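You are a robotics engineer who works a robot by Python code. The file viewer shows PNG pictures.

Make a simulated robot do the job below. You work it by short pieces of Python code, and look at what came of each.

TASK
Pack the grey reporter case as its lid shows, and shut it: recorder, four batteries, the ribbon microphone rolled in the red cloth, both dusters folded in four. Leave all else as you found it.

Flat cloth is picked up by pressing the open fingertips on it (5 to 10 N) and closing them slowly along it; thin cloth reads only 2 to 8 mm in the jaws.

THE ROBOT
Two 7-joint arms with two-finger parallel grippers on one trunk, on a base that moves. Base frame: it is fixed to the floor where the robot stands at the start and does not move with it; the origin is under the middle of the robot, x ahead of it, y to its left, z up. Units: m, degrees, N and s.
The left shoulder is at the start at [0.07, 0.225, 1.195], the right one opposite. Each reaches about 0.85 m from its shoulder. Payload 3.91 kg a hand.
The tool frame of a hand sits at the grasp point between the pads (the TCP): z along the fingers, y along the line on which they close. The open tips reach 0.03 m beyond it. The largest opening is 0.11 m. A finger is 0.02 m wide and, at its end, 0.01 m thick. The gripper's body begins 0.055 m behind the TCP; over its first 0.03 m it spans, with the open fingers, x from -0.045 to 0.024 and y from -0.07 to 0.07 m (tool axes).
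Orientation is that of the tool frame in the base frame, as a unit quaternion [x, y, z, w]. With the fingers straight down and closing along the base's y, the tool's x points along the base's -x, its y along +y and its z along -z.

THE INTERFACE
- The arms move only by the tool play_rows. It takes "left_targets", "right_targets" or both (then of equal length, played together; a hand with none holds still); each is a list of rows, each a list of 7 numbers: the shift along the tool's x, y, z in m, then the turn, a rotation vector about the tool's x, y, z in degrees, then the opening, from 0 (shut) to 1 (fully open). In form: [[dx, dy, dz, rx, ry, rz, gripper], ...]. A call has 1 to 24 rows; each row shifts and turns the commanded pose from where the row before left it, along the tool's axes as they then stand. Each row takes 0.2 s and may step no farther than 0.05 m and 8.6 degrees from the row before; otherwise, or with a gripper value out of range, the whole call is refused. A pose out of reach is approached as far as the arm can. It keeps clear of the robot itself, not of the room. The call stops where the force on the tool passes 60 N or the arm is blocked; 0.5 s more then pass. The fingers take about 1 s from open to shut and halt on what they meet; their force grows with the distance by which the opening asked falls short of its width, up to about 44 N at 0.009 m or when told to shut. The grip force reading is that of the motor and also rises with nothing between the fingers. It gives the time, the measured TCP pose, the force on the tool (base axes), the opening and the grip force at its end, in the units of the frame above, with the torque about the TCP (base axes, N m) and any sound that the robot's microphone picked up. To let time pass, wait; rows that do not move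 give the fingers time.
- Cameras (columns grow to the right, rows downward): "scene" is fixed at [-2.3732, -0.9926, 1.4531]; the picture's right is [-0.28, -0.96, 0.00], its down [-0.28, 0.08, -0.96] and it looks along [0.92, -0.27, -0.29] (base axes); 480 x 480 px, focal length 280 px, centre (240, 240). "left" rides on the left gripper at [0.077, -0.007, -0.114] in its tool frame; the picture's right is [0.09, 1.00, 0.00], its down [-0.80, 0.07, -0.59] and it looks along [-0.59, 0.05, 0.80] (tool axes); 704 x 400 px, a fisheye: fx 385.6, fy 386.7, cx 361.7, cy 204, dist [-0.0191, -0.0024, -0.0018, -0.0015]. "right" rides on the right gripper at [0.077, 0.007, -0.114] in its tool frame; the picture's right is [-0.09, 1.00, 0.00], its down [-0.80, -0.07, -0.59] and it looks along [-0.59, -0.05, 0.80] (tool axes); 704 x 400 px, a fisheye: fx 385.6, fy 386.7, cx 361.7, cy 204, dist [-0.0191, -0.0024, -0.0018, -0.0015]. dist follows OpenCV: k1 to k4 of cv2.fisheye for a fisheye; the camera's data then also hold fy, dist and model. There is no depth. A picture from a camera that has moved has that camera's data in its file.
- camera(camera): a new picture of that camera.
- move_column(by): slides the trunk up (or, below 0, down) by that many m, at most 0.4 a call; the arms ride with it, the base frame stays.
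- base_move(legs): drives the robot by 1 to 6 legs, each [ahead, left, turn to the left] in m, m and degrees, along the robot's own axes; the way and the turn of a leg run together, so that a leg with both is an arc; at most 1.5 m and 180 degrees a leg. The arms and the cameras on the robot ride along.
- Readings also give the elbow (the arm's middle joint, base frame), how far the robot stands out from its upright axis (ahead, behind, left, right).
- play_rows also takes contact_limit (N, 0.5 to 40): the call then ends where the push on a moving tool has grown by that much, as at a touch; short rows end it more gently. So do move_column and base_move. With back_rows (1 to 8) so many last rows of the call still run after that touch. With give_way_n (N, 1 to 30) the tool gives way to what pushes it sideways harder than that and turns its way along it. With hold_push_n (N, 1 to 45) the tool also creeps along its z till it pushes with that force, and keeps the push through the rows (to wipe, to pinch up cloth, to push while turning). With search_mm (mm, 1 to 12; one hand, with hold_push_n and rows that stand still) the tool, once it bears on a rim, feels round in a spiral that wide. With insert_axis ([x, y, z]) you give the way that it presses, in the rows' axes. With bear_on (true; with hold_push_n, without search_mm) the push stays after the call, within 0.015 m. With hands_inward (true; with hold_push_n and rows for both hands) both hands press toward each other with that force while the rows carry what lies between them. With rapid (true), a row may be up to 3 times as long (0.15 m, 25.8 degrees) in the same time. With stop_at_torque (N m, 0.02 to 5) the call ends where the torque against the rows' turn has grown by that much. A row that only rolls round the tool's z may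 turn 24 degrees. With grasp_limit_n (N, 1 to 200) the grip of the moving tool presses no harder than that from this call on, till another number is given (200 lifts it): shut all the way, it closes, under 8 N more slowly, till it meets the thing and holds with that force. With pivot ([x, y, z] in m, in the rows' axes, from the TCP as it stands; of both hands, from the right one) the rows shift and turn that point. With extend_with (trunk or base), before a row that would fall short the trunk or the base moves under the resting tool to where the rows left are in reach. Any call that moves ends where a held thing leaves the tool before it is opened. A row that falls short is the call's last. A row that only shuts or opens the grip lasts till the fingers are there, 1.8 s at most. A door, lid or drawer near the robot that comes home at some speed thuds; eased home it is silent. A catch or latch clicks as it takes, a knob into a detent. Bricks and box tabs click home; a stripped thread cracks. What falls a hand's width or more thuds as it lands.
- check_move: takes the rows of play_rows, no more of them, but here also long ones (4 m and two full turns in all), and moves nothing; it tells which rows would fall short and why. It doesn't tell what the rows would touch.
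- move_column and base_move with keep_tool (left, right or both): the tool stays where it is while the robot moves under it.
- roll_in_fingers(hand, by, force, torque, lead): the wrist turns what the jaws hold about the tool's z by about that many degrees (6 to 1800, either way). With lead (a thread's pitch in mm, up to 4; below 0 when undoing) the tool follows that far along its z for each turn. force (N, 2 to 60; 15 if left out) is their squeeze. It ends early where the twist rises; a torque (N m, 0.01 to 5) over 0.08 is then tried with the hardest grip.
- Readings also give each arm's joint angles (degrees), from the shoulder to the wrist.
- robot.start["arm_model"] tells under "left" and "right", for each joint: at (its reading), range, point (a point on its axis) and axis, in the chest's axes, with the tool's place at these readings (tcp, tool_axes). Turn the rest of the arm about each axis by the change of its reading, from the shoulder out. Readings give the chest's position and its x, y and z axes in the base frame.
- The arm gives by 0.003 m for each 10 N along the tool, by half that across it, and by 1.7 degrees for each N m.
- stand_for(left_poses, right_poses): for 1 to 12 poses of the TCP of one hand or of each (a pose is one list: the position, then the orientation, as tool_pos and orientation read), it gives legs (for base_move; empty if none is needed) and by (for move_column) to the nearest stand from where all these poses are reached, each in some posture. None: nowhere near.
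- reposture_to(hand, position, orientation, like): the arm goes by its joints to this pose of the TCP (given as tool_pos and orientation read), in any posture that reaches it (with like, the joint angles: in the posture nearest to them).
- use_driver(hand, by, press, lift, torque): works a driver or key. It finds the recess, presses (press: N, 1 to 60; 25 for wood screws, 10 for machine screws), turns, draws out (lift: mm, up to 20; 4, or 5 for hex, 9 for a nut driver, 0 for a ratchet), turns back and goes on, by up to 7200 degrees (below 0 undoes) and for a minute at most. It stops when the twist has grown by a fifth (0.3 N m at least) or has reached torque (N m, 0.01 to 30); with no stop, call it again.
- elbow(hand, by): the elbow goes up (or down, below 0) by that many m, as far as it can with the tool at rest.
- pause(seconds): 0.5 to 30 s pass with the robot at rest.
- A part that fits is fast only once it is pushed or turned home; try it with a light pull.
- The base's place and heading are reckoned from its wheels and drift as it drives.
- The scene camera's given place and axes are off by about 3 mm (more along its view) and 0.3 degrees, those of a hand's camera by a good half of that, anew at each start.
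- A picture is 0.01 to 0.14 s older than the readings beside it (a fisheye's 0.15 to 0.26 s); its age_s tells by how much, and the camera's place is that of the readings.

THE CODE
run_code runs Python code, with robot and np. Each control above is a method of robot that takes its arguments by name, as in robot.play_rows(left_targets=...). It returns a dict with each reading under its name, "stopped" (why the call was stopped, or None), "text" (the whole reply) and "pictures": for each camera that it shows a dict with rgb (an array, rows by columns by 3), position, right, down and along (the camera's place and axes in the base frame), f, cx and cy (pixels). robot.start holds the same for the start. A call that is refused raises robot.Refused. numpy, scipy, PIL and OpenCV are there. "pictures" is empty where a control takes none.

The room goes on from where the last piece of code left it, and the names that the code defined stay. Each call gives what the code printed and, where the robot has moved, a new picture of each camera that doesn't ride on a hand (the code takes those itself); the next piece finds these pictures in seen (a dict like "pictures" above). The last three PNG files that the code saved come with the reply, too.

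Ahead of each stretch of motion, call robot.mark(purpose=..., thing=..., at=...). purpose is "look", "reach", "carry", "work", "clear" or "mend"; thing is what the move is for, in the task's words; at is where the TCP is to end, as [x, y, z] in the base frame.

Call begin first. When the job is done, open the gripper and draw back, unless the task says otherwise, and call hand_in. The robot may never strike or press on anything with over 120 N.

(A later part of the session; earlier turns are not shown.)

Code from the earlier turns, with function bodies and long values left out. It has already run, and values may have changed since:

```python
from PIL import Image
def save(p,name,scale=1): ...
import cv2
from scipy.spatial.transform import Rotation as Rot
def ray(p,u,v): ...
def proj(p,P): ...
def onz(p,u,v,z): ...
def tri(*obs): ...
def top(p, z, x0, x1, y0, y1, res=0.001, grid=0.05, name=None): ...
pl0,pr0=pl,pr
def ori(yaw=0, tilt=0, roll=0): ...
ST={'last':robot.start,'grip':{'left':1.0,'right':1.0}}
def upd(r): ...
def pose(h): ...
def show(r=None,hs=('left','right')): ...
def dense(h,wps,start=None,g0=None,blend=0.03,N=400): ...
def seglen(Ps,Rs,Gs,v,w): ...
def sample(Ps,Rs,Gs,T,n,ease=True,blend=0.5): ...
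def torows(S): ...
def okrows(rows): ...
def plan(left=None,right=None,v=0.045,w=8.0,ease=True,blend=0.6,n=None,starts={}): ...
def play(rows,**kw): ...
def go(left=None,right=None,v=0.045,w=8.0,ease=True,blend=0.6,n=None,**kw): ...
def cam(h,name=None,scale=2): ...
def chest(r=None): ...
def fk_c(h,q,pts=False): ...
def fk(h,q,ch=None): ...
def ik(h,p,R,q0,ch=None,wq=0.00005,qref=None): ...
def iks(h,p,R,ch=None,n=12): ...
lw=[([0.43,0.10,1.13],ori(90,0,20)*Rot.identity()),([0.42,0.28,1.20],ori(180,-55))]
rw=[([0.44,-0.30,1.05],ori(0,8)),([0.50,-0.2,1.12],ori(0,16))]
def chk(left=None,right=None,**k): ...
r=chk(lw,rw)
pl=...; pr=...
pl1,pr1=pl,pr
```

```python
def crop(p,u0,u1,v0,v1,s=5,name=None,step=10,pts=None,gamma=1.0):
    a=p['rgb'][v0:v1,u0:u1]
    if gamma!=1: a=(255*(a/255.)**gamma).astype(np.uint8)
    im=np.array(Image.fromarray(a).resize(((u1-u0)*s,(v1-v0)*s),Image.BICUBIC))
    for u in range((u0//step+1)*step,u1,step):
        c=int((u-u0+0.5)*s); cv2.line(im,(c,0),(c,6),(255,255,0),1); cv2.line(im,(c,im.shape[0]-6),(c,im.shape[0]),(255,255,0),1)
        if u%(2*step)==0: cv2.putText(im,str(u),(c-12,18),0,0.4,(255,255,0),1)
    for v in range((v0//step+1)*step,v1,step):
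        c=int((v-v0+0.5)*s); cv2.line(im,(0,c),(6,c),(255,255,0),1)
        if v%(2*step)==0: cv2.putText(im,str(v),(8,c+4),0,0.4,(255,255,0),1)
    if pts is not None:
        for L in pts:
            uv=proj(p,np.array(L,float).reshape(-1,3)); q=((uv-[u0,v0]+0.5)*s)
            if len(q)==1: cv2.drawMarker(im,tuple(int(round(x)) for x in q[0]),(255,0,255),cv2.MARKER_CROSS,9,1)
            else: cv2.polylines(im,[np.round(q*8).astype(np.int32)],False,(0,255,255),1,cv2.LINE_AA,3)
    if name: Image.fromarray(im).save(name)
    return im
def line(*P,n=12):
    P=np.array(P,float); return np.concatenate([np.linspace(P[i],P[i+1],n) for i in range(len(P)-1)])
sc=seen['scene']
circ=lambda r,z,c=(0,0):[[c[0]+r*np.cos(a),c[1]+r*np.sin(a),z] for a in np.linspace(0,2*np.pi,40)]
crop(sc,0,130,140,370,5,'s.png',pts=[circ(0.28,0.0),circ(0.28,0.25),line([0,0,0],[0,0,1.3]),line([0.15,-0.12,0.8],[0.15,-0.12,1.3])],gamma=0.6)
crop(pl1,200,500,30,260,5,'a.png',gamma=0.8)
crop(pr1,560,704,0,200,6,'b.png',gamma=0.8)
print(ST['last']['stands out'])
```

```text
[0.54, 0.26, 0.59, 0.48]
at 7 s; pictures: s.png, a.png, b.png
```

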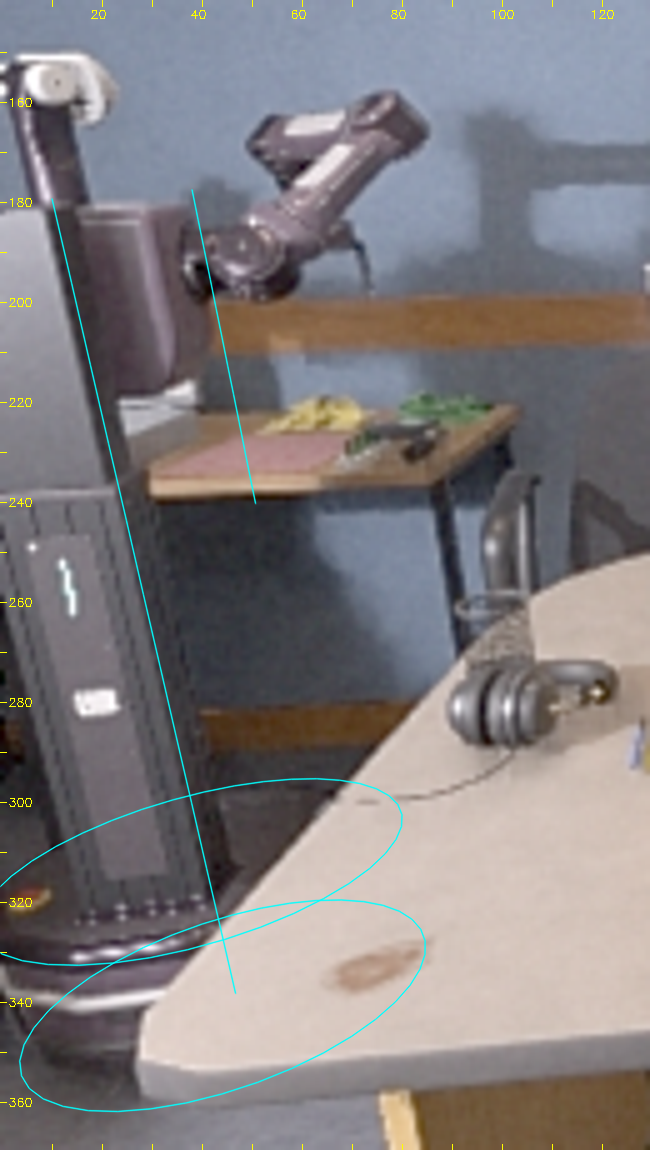

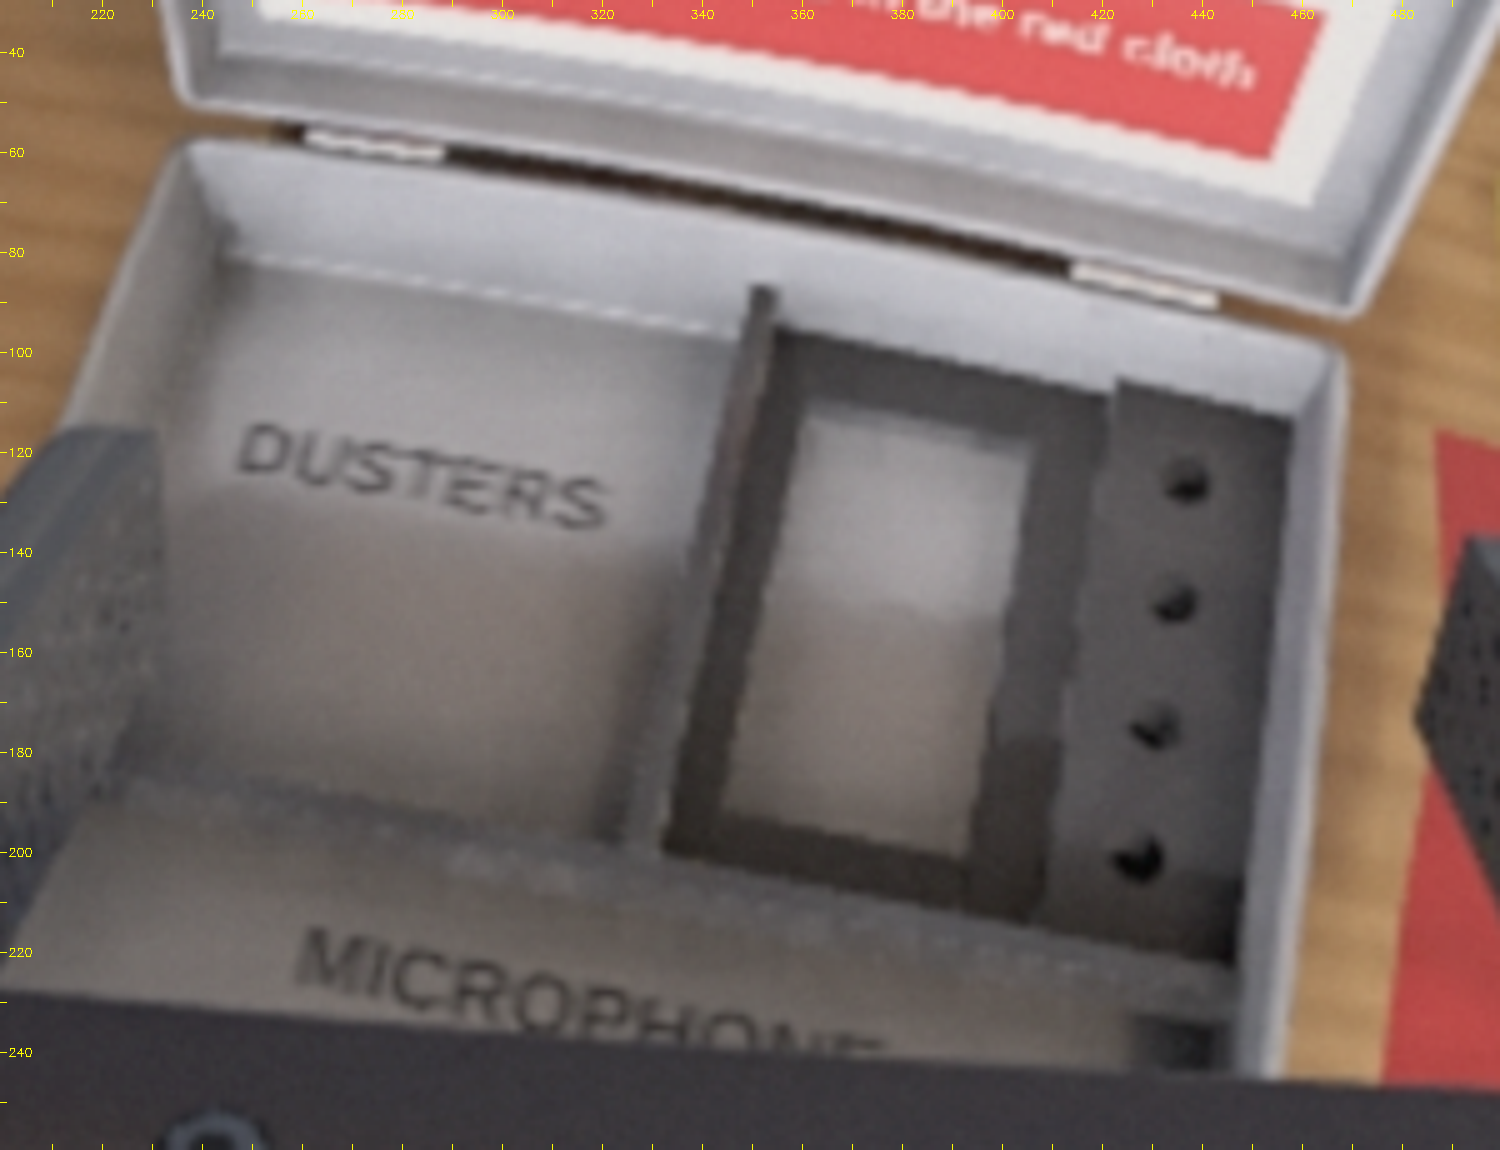

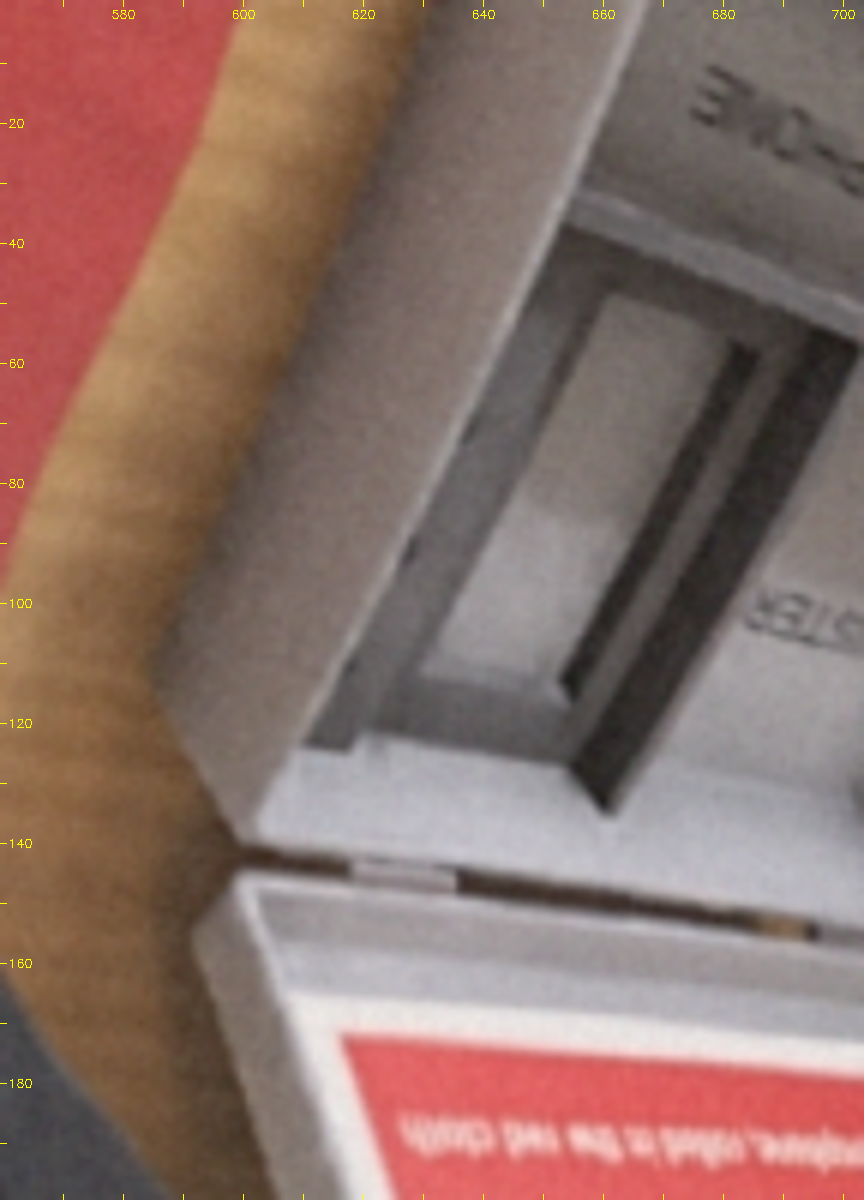

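```python
for n,a,b in [('rim far right',(468,99),(600,140)),('div top far',(352,87),(661,135)),('pocket FL top',(361,109),(655.5,116.5)),('pocket FL bot',(361,113),(652,113)),('block FL',(423,105),(618,124)),('h1',(436.5,126),(617,111)),('h2',(434,150.5),(627,91)),('h3',(430.5,175.5),(637,72)),('lid',(471,93),(599,145)),('redlabel',(454,62),(616,172)),('pocket NL top',(344,191.5),(686,57))]:
    X,e=tri((pl1,*a),(pr1,*b)); print(n,np.round(X,4),e)
crop(pr1,270,410,40,125,9,'a.png'); crop(pl1,600,700,150,350,6,'b.png')
```

```text
rim far right [0.7551 0.1418 0.8433] [0.002, 0.002]
div top far [0.7712 0.306  0.8152] [0.0025, 0.0025]
pocket FL top [0.7457 0.2902 0.7965] [0.0029, 0.0029]
pocket FL bot [0.7461 0.2893 0.7855] [0.0019, 0.0019]
block FL [0.7571 0.1999 0.8059] [0.0031, 0.0031]
h1 [0.7236 0.1809 0.8108] [0.0013, 0.0013]
h2 [0.6843 0.1852 0.8106] [0.0015, 0.0015]
h3 [0.6474 0.1904 0.8109] [0.0008, 0.0008]
lid [0.761  0.139  0.8493] [0.0029, 0.0029]
redlabel [0.7896 0.1709 0.8788] [0.0023, 0.0023]
pocket NL top [0.6192 0.3057 0.7934] [0.0024, 0.0024]
at 7 s; pictures: a.png, b.png
```

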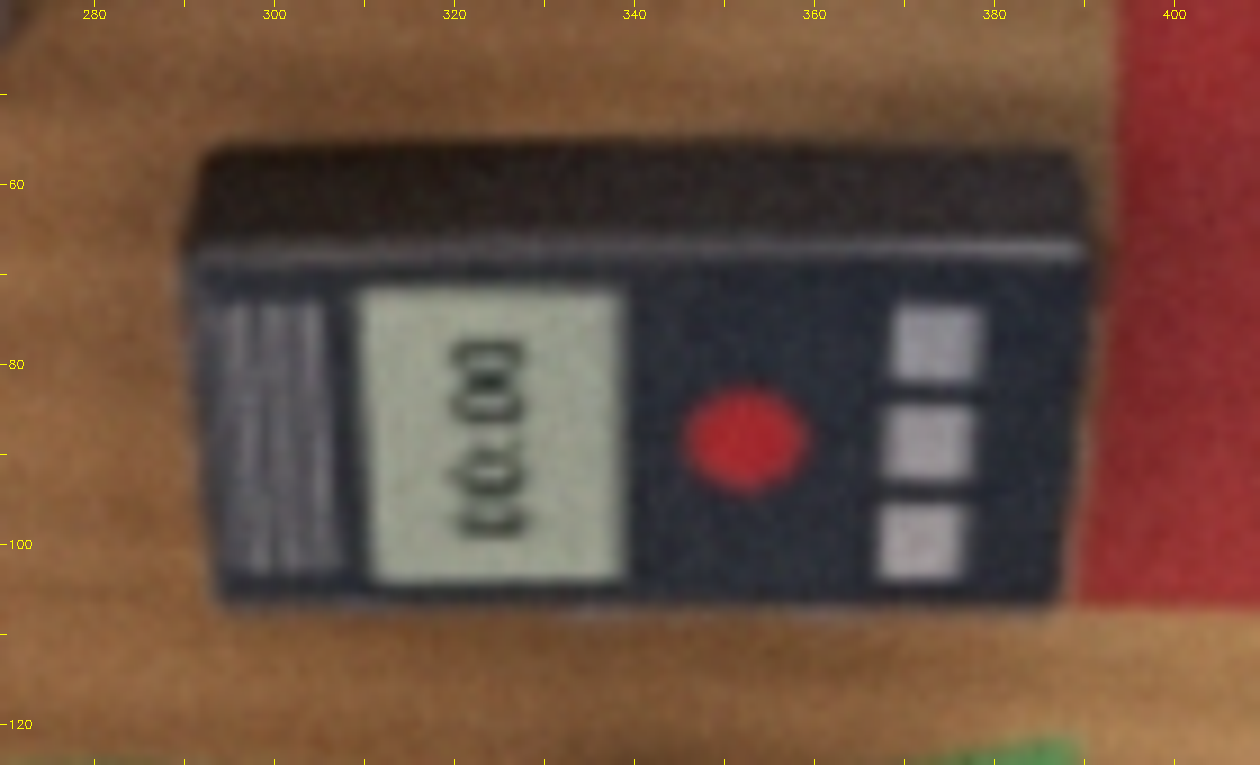

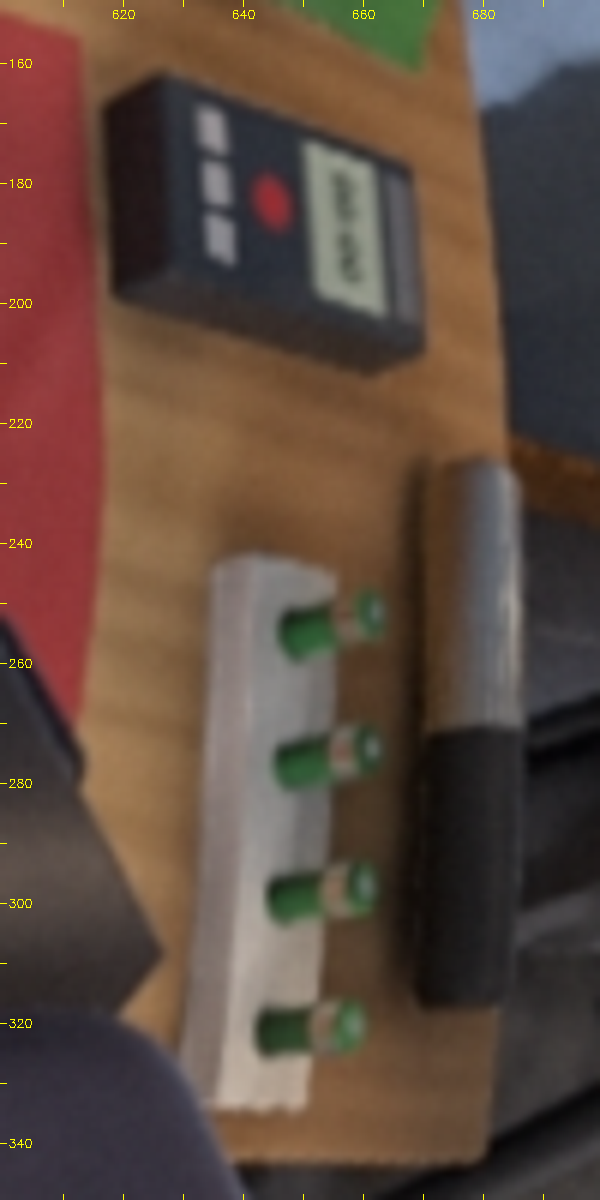

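```python
X,e=tri((pr1,352.5,88.5),(pl1,644.7,183)); print(X,e)
zt=X[2]
cs=np.array([onz(pr1,*uv,0.810) for uv in [(289.5,67),(391,66),(388,107.5),(293.5,107.5)]]); print(cs.round(4),cs.mean(0),[np.linalg.norm(cs[i]-cs[(i+1)%4]).round(4) for i in range(4)])
d=cs[1]-cs[0]+cs[2]-cs[3]; print('ang',np.degrees(np.arctan2(d[1],d[0])))
print('bottom',onz(pr1,292,56,0.78),onz(pr1,389,56,0.78))
print('bat',tri((pl0,191.5,37),(pr0,598,143),(pl1,658.5,320.5)))
print('bat',tri((pl0,189,77),(pr0,584,181),(pl1,660.5,297)))
print('bat',tri((pl0,188,114),(pl1,661,274)))
print('bat',tri((pr1,340,4),(pl1,662,251)))
pk=np.array([onz(pl1,*uv,0.797) for uv in [(361,109),(406,117),(393,201.5),(344,191.5)]]); print(pk.round(4),pk.mean(0),[np.linalg.norm(pk[i]-pk[(i+1)%4]).round(4) for i in range(4)])
d=pk[0]-pk[3]+pk[1]-pk[2]; print('ang',np.degrees(np.arctan2(d[1],d[0])))
hs=np.array([onz(pl1,*uv,0.809) for uv in [(436.5,125.5),(434,150),(430.5,175),(427,201)]]); print(hs.round(4))
print('rim',[onz(pl1,*uv,0.845).round(4) for uv in [(235,57),(469,98),(456,245),(212,113)]])
print('table',[onz(pl1,*uv,0.78).round(4) for uv in [(681,342),(39,220),(132,0),(664,88)]])
```

```text
[ 0.67750083 -0.22074893  0.80751828] [0.0017, 0.0017]
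[[ 0.6316 -0.2925  0.81  ]
 [ 0.6444 -0.1707  0.81  ]
 [ 0.7087 -0.1771  0.81  ]
 [ 0.6944 -0.3002  0.81  ]] [ 0.66979999 -0.23513816  0.81      ] [np.float64(0.1225), np.float64(0.0646), np.float64(0.1239), np.float64(0.0633)]
ang 83.69271255204222
bottom [ 0.63333291 -0.29342805  0.78      ] [ 0.64766699 -0.17096651  0.78      ]
bat (array([ 0.43419856, -0.203399  ,  0.83257921]), [0.0025, 0.0014, 0.0038])
bat (array([ 0.47196207, -0.20849786,  0.83249608]), [0.0023, 0.0022, 0.0042])
bat (array([ 0.51212263, -0.21761536,  0.82723549]), [0.0027, 0.0027])
bat (array([ 0.5502591 , -0.22079312,  0.83160485]), [0.0022, 0.0022])
[[0.7487 0.2898 0.797 ]
 [0.7422 0.223  0.797 ]
 [0.6117 0.2387 0.797 ]
 [0.6206 0.3054 0.797 ]] [0.68078684 0.26421027 0.797     ] [np.float64(0.0671), np.float64(0.1314), np.float64(0.0672), np.float64(0.1291)]
ang -6.901771807100959
[[0.7269 0.18   0.809 ]
 [0.6875 0.1845 0.809 ]
 [0.6497 0.1898 0.809 ]
 [0.6124 0.1945 0.809 ]]
rim [array([0.7984, 0.48  , 0.845 ]), array([0.7583, 0.14  , 0.845 ]), array([0.5485, 0.1654, 0.845 ]), array([0.7033, 0.493 , 0.845 ])]
table [array([ 0.3853, -0.3414,  0.78  ]), array([0.5396, 0.8297, 0.78  ]), array([1.015 , 0.7858, 0.78  ]), array([ 0.9428, -0.4086,  0.78  ])]
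at 7 s; pictures: none, as the robot has not moved
```

```python
def bright(p,g=0.55):
    q=dict(p); q['rgb']=(255*(p['rgb']/255.)**g).astype(np.uint8); return q
top(bright(pr0),0.03,0.1,1.3,-1.4,0.9,0.002,0.1,name='a.png'); top(bright(pl0),0.03,0.1,1.3,-1.0,1.3,0.002,0.1,name='b.png')
crop(pl1,0,200,200,400,5,'c.png',gamma=0.6)
```

```text
at 7 s; pictures: a.png, b.png, c.png
```

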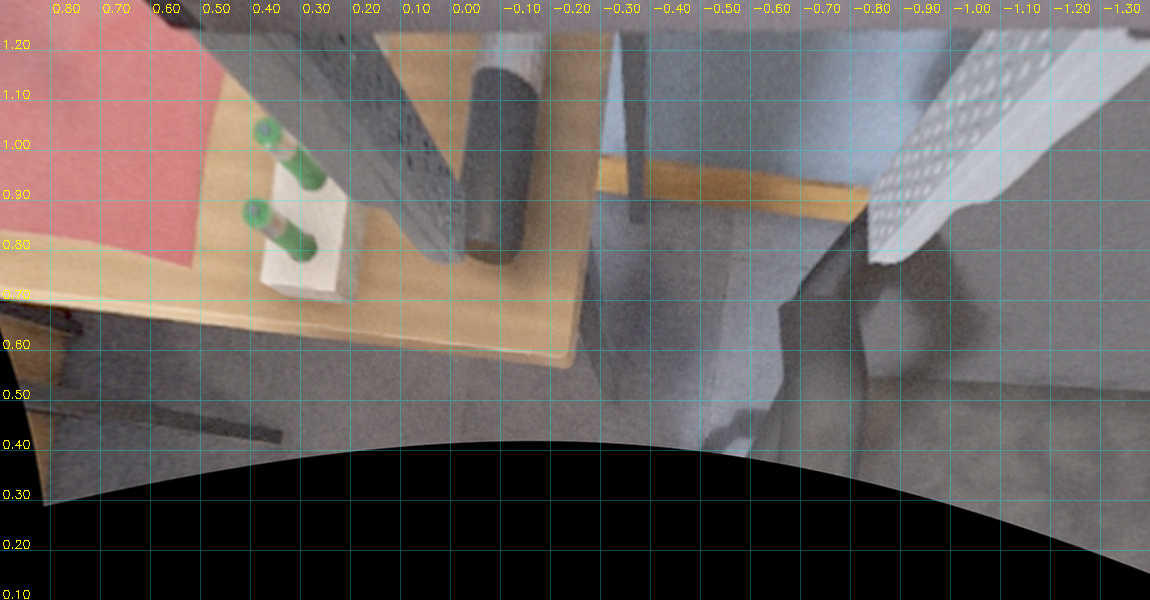

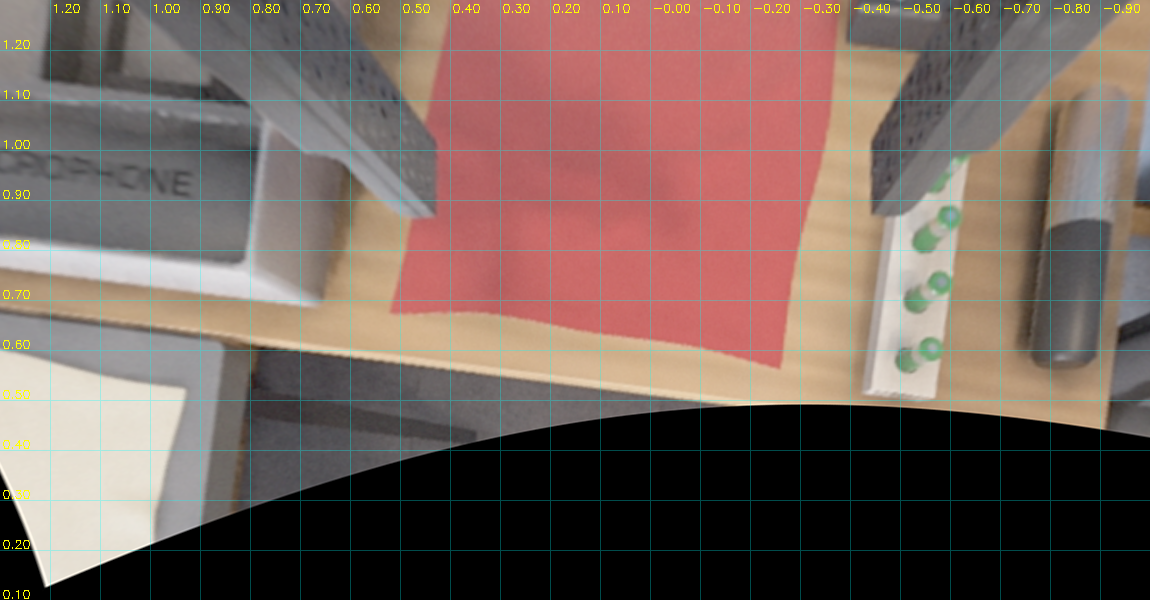

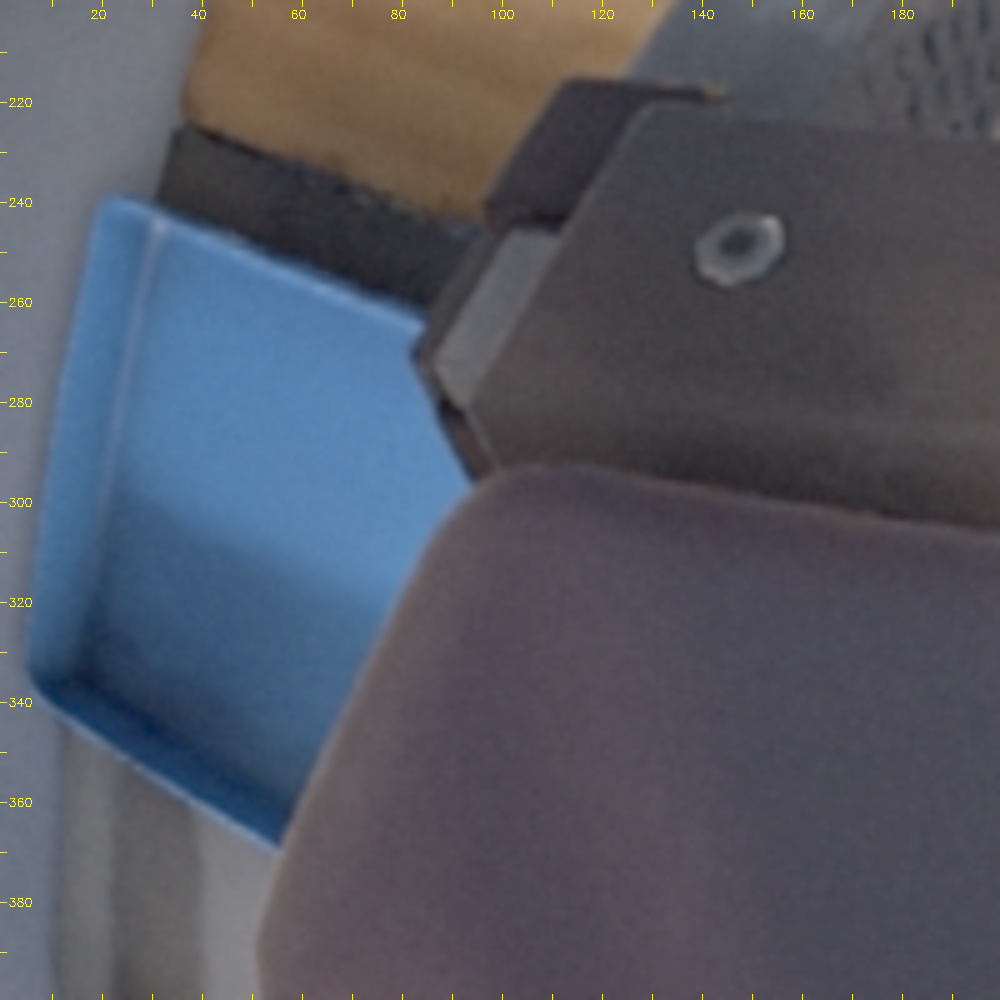

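```python
TY=-6.9
RT=Rot.from_euler('z',TY,degrees=True)
def W(u,v,z): return RT.apply([u,v,z])
def Tb(p): return RT.inv().apply(p)
def O(yaw=0,tilt=0,roll=0): return ori(yaw+TY,tilt,roll)
def stand(u,v,hd,dz=0):
    return W(u,v,1.195+dz),Rot.from_euler('z',hd+TY,degrees=True).as_matrix()
qL=np.array([94,32,-117,58,-70,15,30.]); qR=np.array([85,21,-111,54,-69,9,30.])
def marg(h,p,R,ch):
    best=None
    for j7 in (-100,30,130):
        q0=(qL if h=='left' else qR).copy(); q0[6]=j7
        q,e,m=ik(h,p,R,q0,ch)
        if best is None or (e<0.002 and (best[1]>=0.002 or m>best[2])) or (e<best[1]-0.001): best=(q,e,m)
        if e<0.002 and m>10: break
    return best
poses={'rec':(W(0.693,-0.153,0.83),O(270,0)),'pocket':(W(0.643,0.344,0.83),O(0,0)),'b1':(W(0.455,-0.15,0.85),O(-70,15)),'b4':(W(0.569,-0.15,0.85),O(-70,15)),'h1':(W(0.70,0.266,0.85),O(0,15)),'h4':(W(0.585,0.266,0.92),O(0,15))}
for st in [(0.15,0,-20,0),(0.15,0,-25,-0.05),(0.18,0,-20,-0.03),(0.15,-0.03,-15,-0.05),(0.18,-0.03,-10,-0.05),(0.2,0,0,-0.05)]:
    ch=stand(*st); print(st)
    for n,(p,R) in poses.items():
        q,e,m=marg('left',p,R,ch); print('   ',n,np.round(q),round(e,3),round(m))
```

```text
(0.15, 0, -20, 0)
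    rec [  91.    4. -116.   59.  -68.   14.   77.] 0.0 16
    pocket [ 53.  91. -73. 102. -70.  -3. 120.] 0.0 14
    b1 [  89.   14. -108.  116.  -64.  -20.  138.] 0.0 20
    b4 [  88.   23. -104.  102.  -62.  -12.  117.] 0.0 22
    h1 [ 66.  85. -82. 108. -64. -16. 129.] 0.0 20
    h4 [ 39. 109. -52. 137. -62. -10. 143.] 0.0 7
(0.15, 0, -25, -0.05)
    rec [ 100.   13. -119.   72.  -67.   18.   85.] 0.0 17
    pocket [ 19. 110. -46. 110. -60.   9. 126.] 0.0 24
    b1 [ 101.   19. -108.  124.  -64.  -12.  148.] 0.0 20
    b4 [  98.   30. -107.  111.  -63.   -7.  125.] 0.0 21
    h1 [ 36.  98. -49. 115. -65.  -9. 133.] 0.0 19
    h4 [ 49. 123. -54. 142. -64.   1. 143.] 0.0 2
(0.18, 0, -20, -0.03)
    rec [  97.    6. -118.   71.  -67.   15.   86.] 0.0 17
    pocket [ 11. 105. -38. 112. -61.   4. 127.] 0.0 23
    b1 [  97.   10. -108.  121.  -65.  -16.  149.] 0.0 19
    b4 [  94.   21. -106.  109.  -63.  -10.  126.] 0.0 21
    h1 [ 62.  91. -74. 116. -68. -16. 133.] 0.0 16
    h4 [ 59. 113. -62. 144. -71.  -6. 144.] 0.001 0
(0.15, -0.03, -15, -0.05)
    rec [  99.    2. -119.   64.  -68.   21.   79.] 0.0 16
    pocket [ 81.  87. -90.  98. -81.  -2. 116.] 0.0 3
    b1 [ 100.   14. -107.  122.  -63.  -11.  141.] 0.0 21
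    b4 [  98.   22. -106.  107.  -62.   -4.  119.] 0.0 22
    h1 [ 86.  82. -93. 106. -72. -12. 127.] 0.0 12
    h4 [ 25. 114. -30. 135. -63.   2. 142.] 0.0 9
(0.18, -0.03, -10, -0.05)
    rec [  99.   -4. -118.   65.  -68.   20.   81.] 0.0 16
    pocket [  92.   84. -101.  102.  -81.   -2.  119.] 0.0 3
    b1 [ 100.    6. -106.  122.  -63.  -11.  144.] 0.0 21
    b4 [  98.   14. -106.  107.  -62.   -4.  122.] 0.0 22
    h1 [ 91.  77. -98. 109. -72. -12. 130.] 0.0 12
    h4 [ 15. 114. -18. 138. -63.   1. 145.] 0.0 6
(0.2, 0, 0, -0.05)
    rec [  87.  -23. -100.   40.  -81.    5.   63.] 0.005 0
    pocket [ 104.   64. -118.  103.  -74.    2.  128.] 0.0 10
    b1 [  98.   -9. -102.  111.  -65.   -9.  139.] 0.0 14
    b4 [  96.   -3. -103.   95.  -63.   -2.  119.] 0.0 20
    h1 [  97.   58. -107.  107.  -69.  -10.  138.] 0.0 15
    h4 [ 119.   72. -114.  135.  -79.   -4.  152.] 0.0 5
at 7 s; pictures: none, as the robot has not moved
```

```python
robot.mark(purpose='reach',thing='recorder',at=[0.67,-0.235,0.83])
r=upd(robot.base_move(legs=[[0.141,0.005,-21.0]],contact_limit=15)); show(); print(r['robot x, y, heading'],r['stands out'])
pl2=cam('left','l.png'); pr2=cam('right','r.png')
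```

```text
t 10.8 stopped: None
left p [0.7187 0.081  1.1597] z [ 0.739 -0.278 -0.614] y [-0.351 -0.936  0.001] F [-0.3, -0.6, -1.8] w 0.1099 gf 0.1 
   q [148.4, 78.3, -120.2, 129.5, -70.0, -14.3, -41.6] elb [0.43, 0.419, 1.256]
right p [ 0.5333 -0.3836  1.1206] z [ 0.252 -0.099 -0.963] y [ 0.356  0.935 -0.003] F [-0.1, 1.3, 0.8] w 0.1099 gf 0.1 
   q [-33.3, 140.8, 52.2, 109.8, -70.7, 25.3, 154.7] elb [0.194, -0.473, 1.391]
[0.1383, -0.0231, -20.7] [0.54, 0.26, 0.59, 0.48]
at 11 s; pictures: scene, l.png, r.png
```

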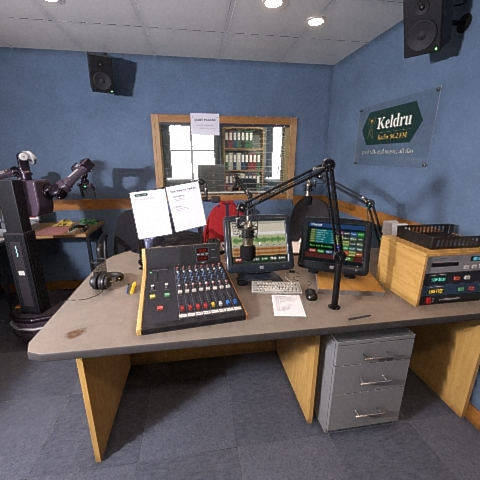

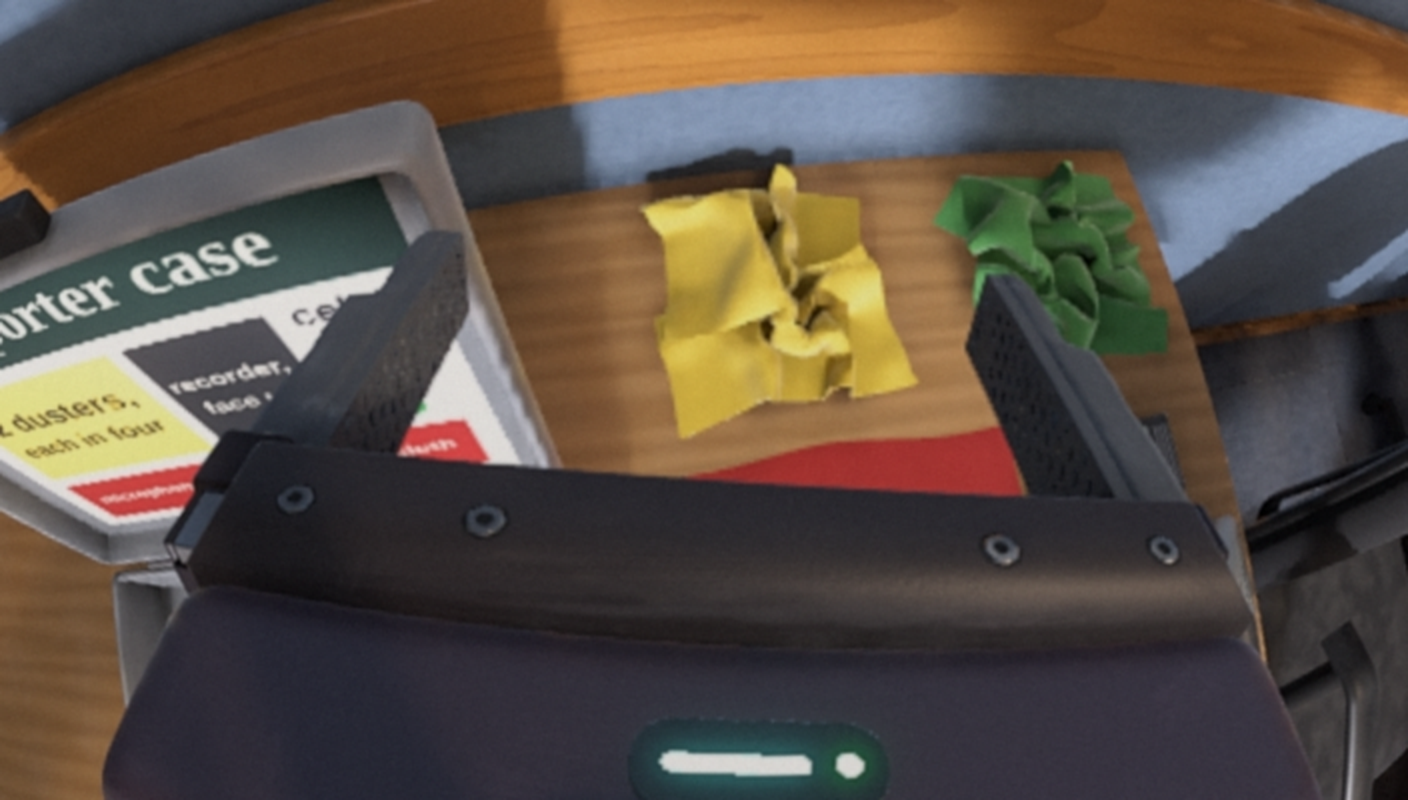

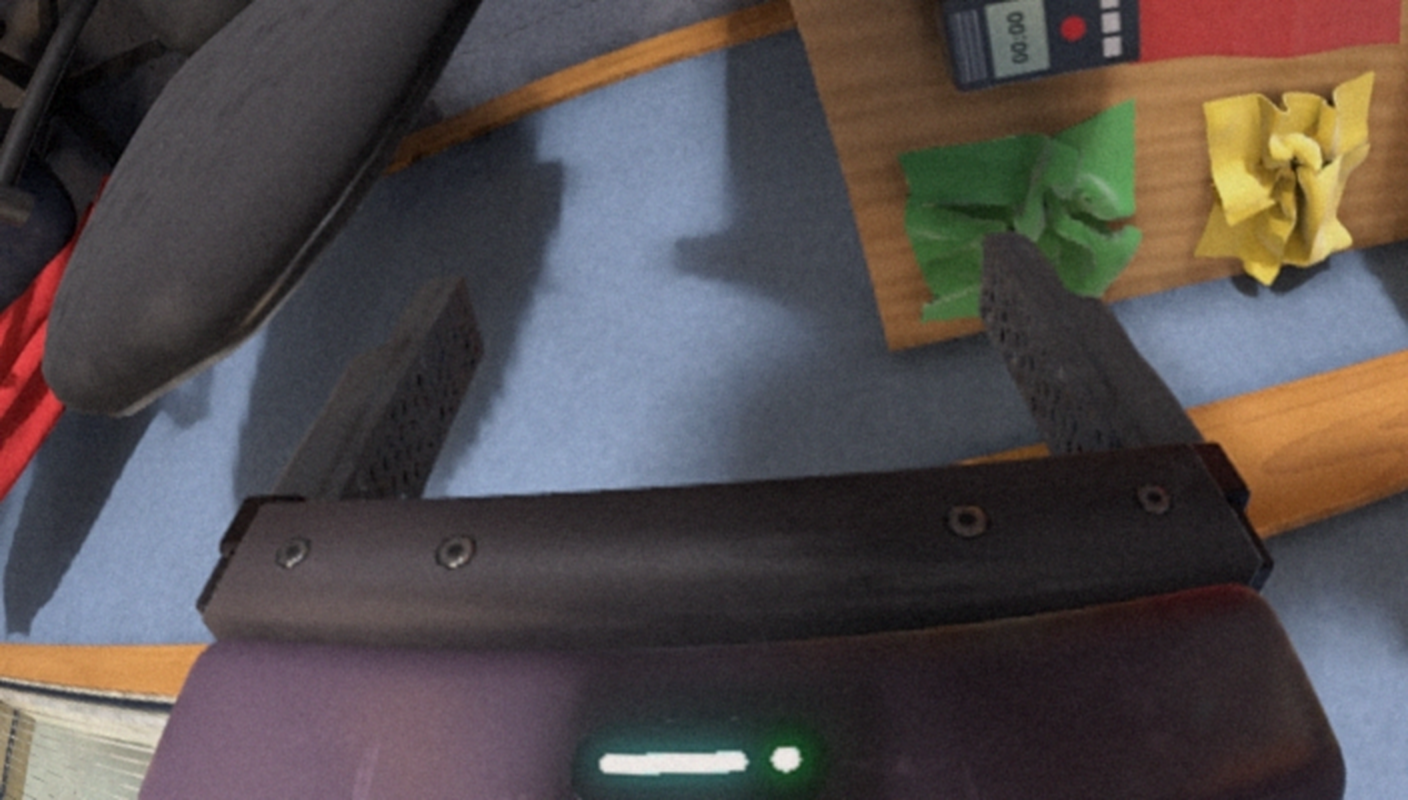

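```python
pre=W(0.693,-0.153,0.90)
lw=[(pre+[0,0.04,0.08],O(255,-8),0.9),(pre,O(270),0.85)]
rw=[(W(0.50,-0.38,1.06),O(10,5)),(W(0.47,-0.39,1.01),O(30,0))]
r=chk(lw,rw)
if 'short' not in r['text']:
    robot.mark(purpose='reach',thing='recorder',at=list(W(0.693,-0.153,0.83)))
    go(lw,rw); show()
    pl3=cam('left','l.png'); pr3=cam('right','r.png')
```

```text
CHECK: every row is in reach
t 15.4 stopped: None
left p [ 0.6698 -0.2344  0.9   ] z [ 0.003  0.003 -1.   ] y [ 0.992 -0.126  0.003] F [1.2, -0.3, -1.5] w 0.0931 gf 0.1 
   q [101.3, -4.7, -120.8, 56.9, -68.7, 26.0, 77.0] elb [0.541, 0.023, 1.244]
right p [ 0.42   -0.4431  1.01  ] z [-0.001 -0.004 -1.   ] y [-0.394  0.919 -0.004] F [-0.3, -0.7, 1.9] w 0.1099 gf 0.1 
   q [-30.1, 127.2, 32.3, 120.3, -69.9, 24.6, 100.7] elb [0.143, -0.512, 1.351]
  * left joints allow a turn about the tool's z of [270.0, -100.0]
  * right joints allow a turn about the tool's z of [70.0, -280.0]
at 15 s; pictures: scene, l.png, r.png
```

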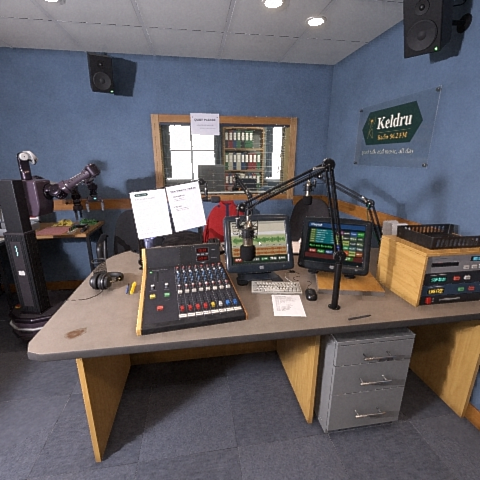

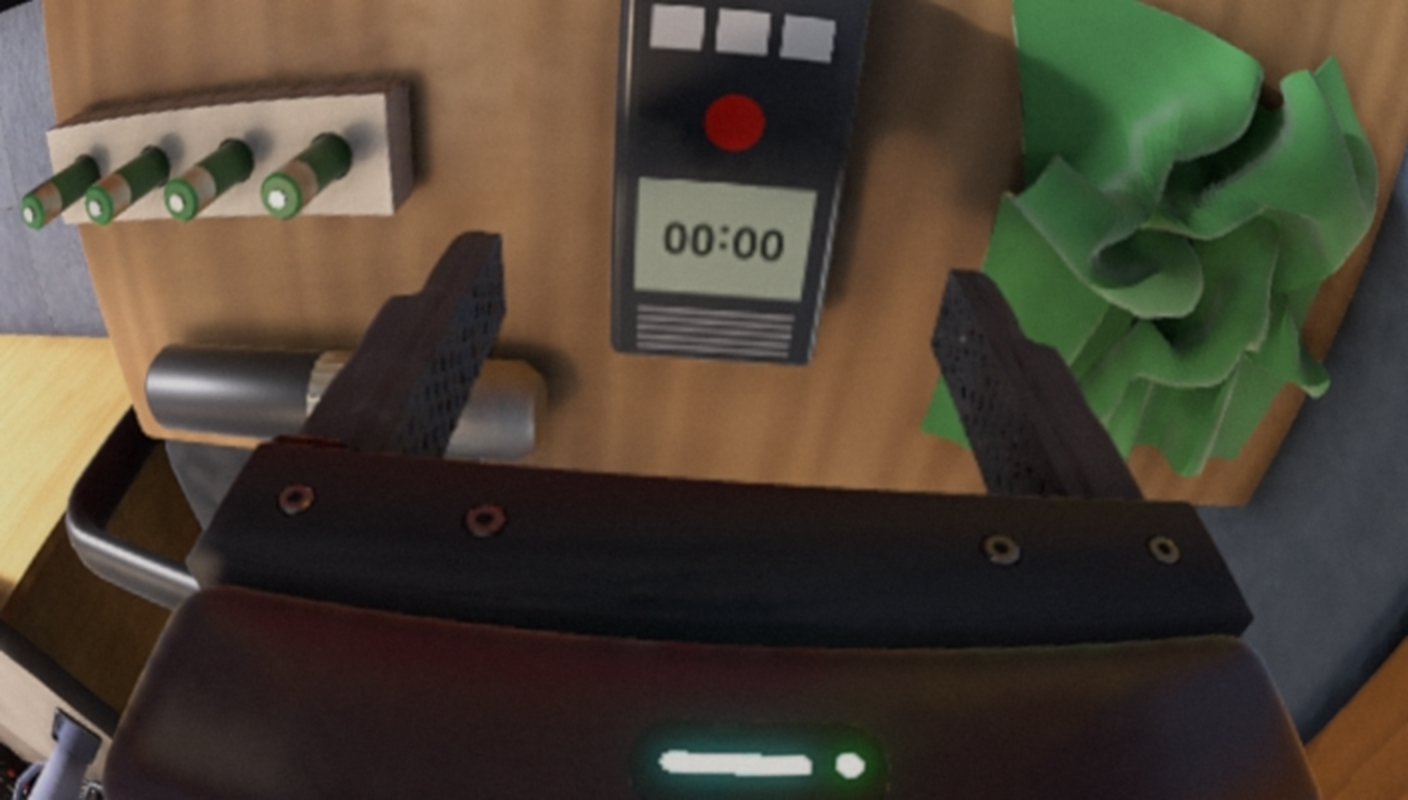

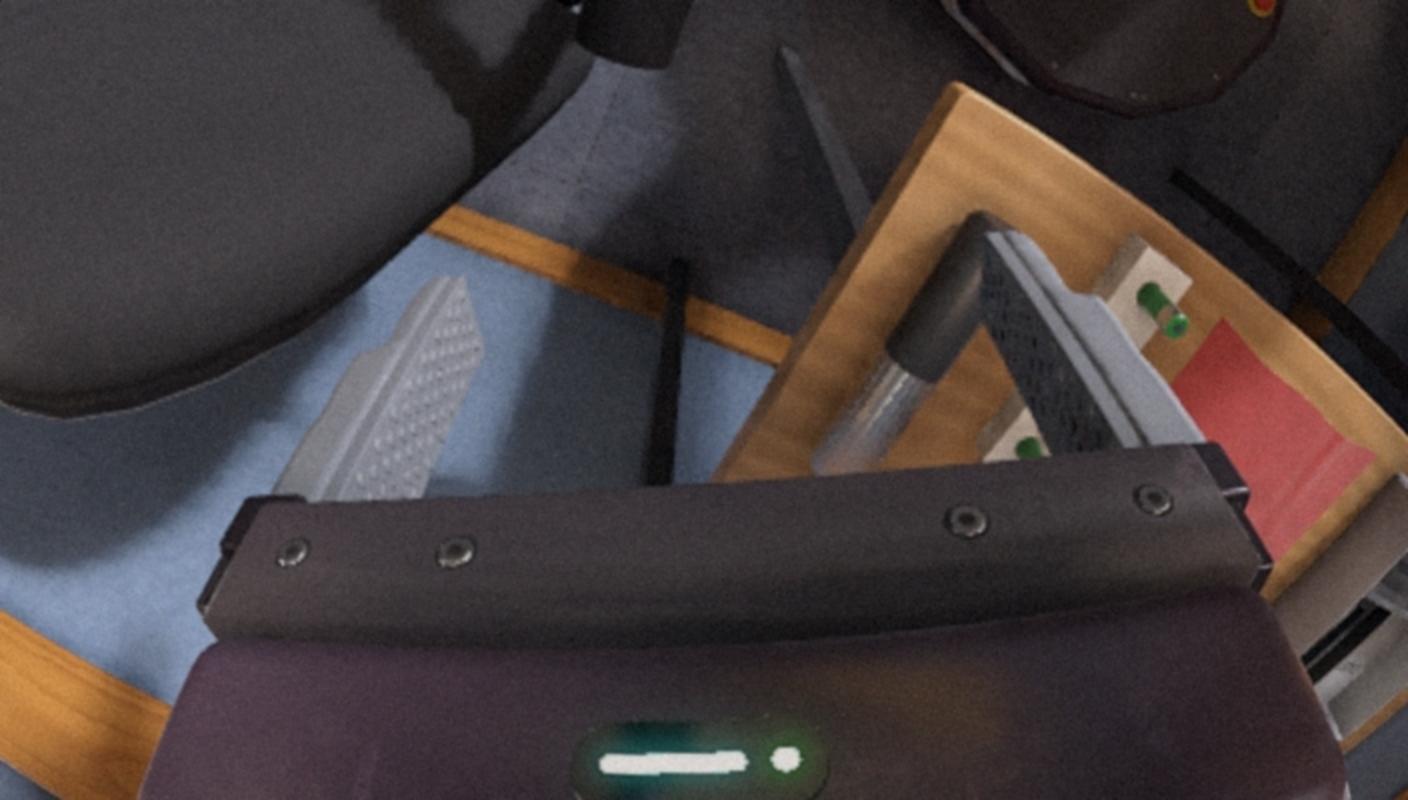

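```python
def topT(p,z,x0,x1,y0,y1,res=0.001,grid=0.05,name=None,gamma=1,marks=None,alpha=0.3):
    q=dict(p)
    for k in ('position','right','down','along'): q[k]=Tb(p[k])
    if gamma!=1: q=bright(q,gamma)
    im=top(q,z,x0,x1,y0,y1,res,grid)
    if marks is not None:
        for m in marks: cv2.drawMarker(im,(int(round((y1-m[1])/res)),int(round((x1-m[0])/res))),(255,0,255),cv2.MARKER_CROSS,11,1)
    if name: Image.fromarray(im).save(name)
    return im
def onT(p,u,v,z): return Tb(onz(p,u,v,z)).round(4)
def triT(*o):
    X,e=tri(*o); return Tb(X).round(4),e
print('red',triT((pl3,367.5,61.2),(pr2,536.5,14)),onT(pl3,367.5,61.2,0.808),onT(pr1,352.5,88.5,0.808))
print('b1',triT((pl3,15,106),(pr3,588,163)))
for uv in [(15,106),(48,103.5),(88.5,100.5),(138.5,99.5)]: print(onT(pl3,*uv,0.8325))
topT(pl3,0.808,0.63,0.76,-0.24,-0.07,0.00015,0.01,'a.png',0.7)
```

```text
red (array([ 0.6966, -0.1334,  0.8058]), [0.002, 0.002]) [ 0.695  -0.1313  0.808 ] [ 0.6967 -0.1377  0.808 ]
b1 (array([ 0.4541, -0.147 ,  0.8309]), [0.0015, 0.0015])
[ 0.4543 -0.1457  0.8325]
[ 0.4925 -0.1465  0.8325]
[ 0.5305 -0.1467  0.8325]
[ 0.5686 -0.1477  0.8325]
at 15 s; pictures: a.png
```

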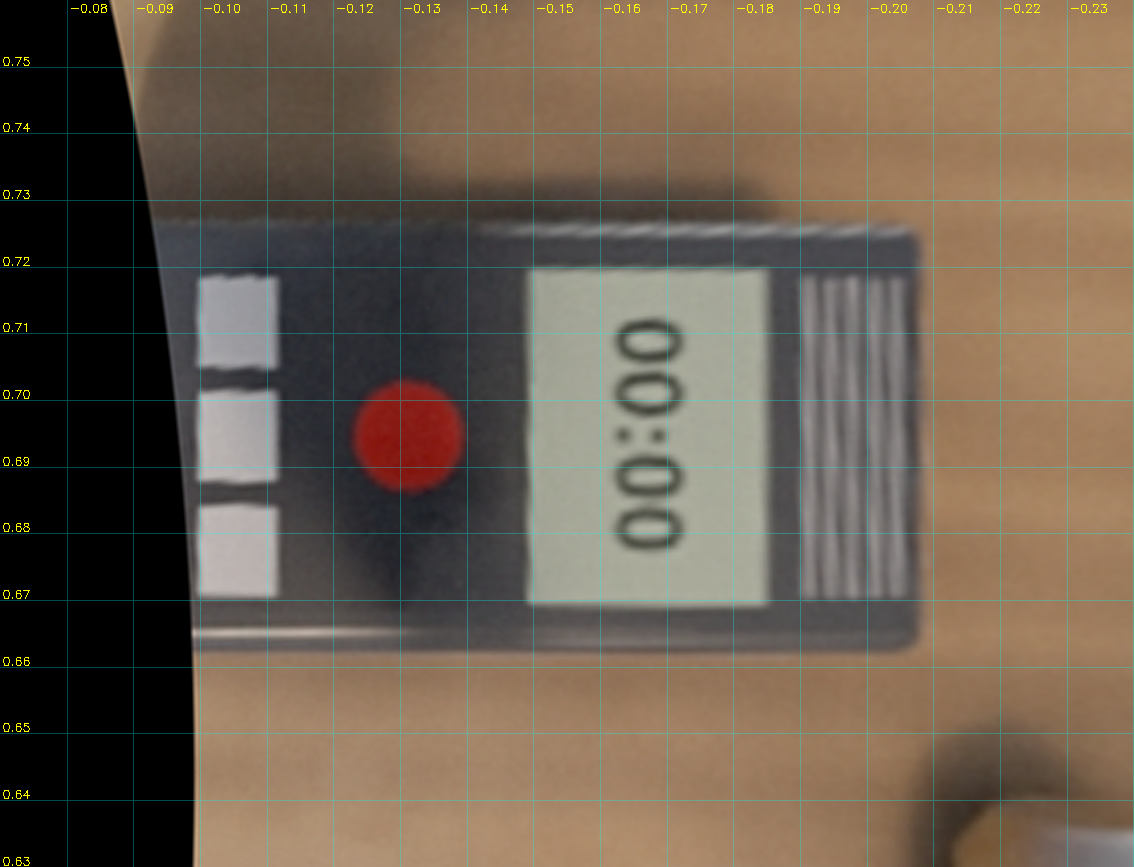

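```python
go([(W(0.6945,-0.147,0.827),O(270),0.8)],v=0.03)
def grip(h,g,n=1,**kw):
    hs=[h] if isinstance(h,str) else h
    r=play({k:[[0,0,0,0,0,0,g]]*n for k in hs},**kw); return r
show(hs=['left'])
grip('left',0,grasp_limit_n=25); show(hs=['left'])
pl=cam('left','l.png')
```

```text
t 17.2 stopped: None
left p [ 0.6714 -0.2288  0.8268] z [ 0.001 -0.001 -1.   ] y [ 0.993 -0.116  0.001] F [0.2, -0.3, -1.2] w 0.0869 gf 0.1 
   q [93.5, -6.0, -125.2, 52.9, -62.0, 23.3, 77.7] elb [0.542, 0.016, 1.202]
  * left joints allow a turn about the tool's z of [270.0, -120.0]
t 18.7 stopped: None
left p [ 0.6718 -0.2298  0.8265] z [-0.001  0.001 -1.   ] y [ 0.993 -0.116 -0.001] F [1.4, -0.3, -1.3] w 0.0646 gf 22.2 
   q [93.3, -6.6, -125.5, 51.9, -62.2, 23.9, 77.3] elb [0.54, 0.014, 1.201]
  * left_mean force [0.77, -0.18, -1.09]
  * right_mean force [-0.4, -0.56, 1.46]
  * left joints allow a turn about the tool's z of [270.0, -120.0]
at 19 s; pictures: scene, l.png
```

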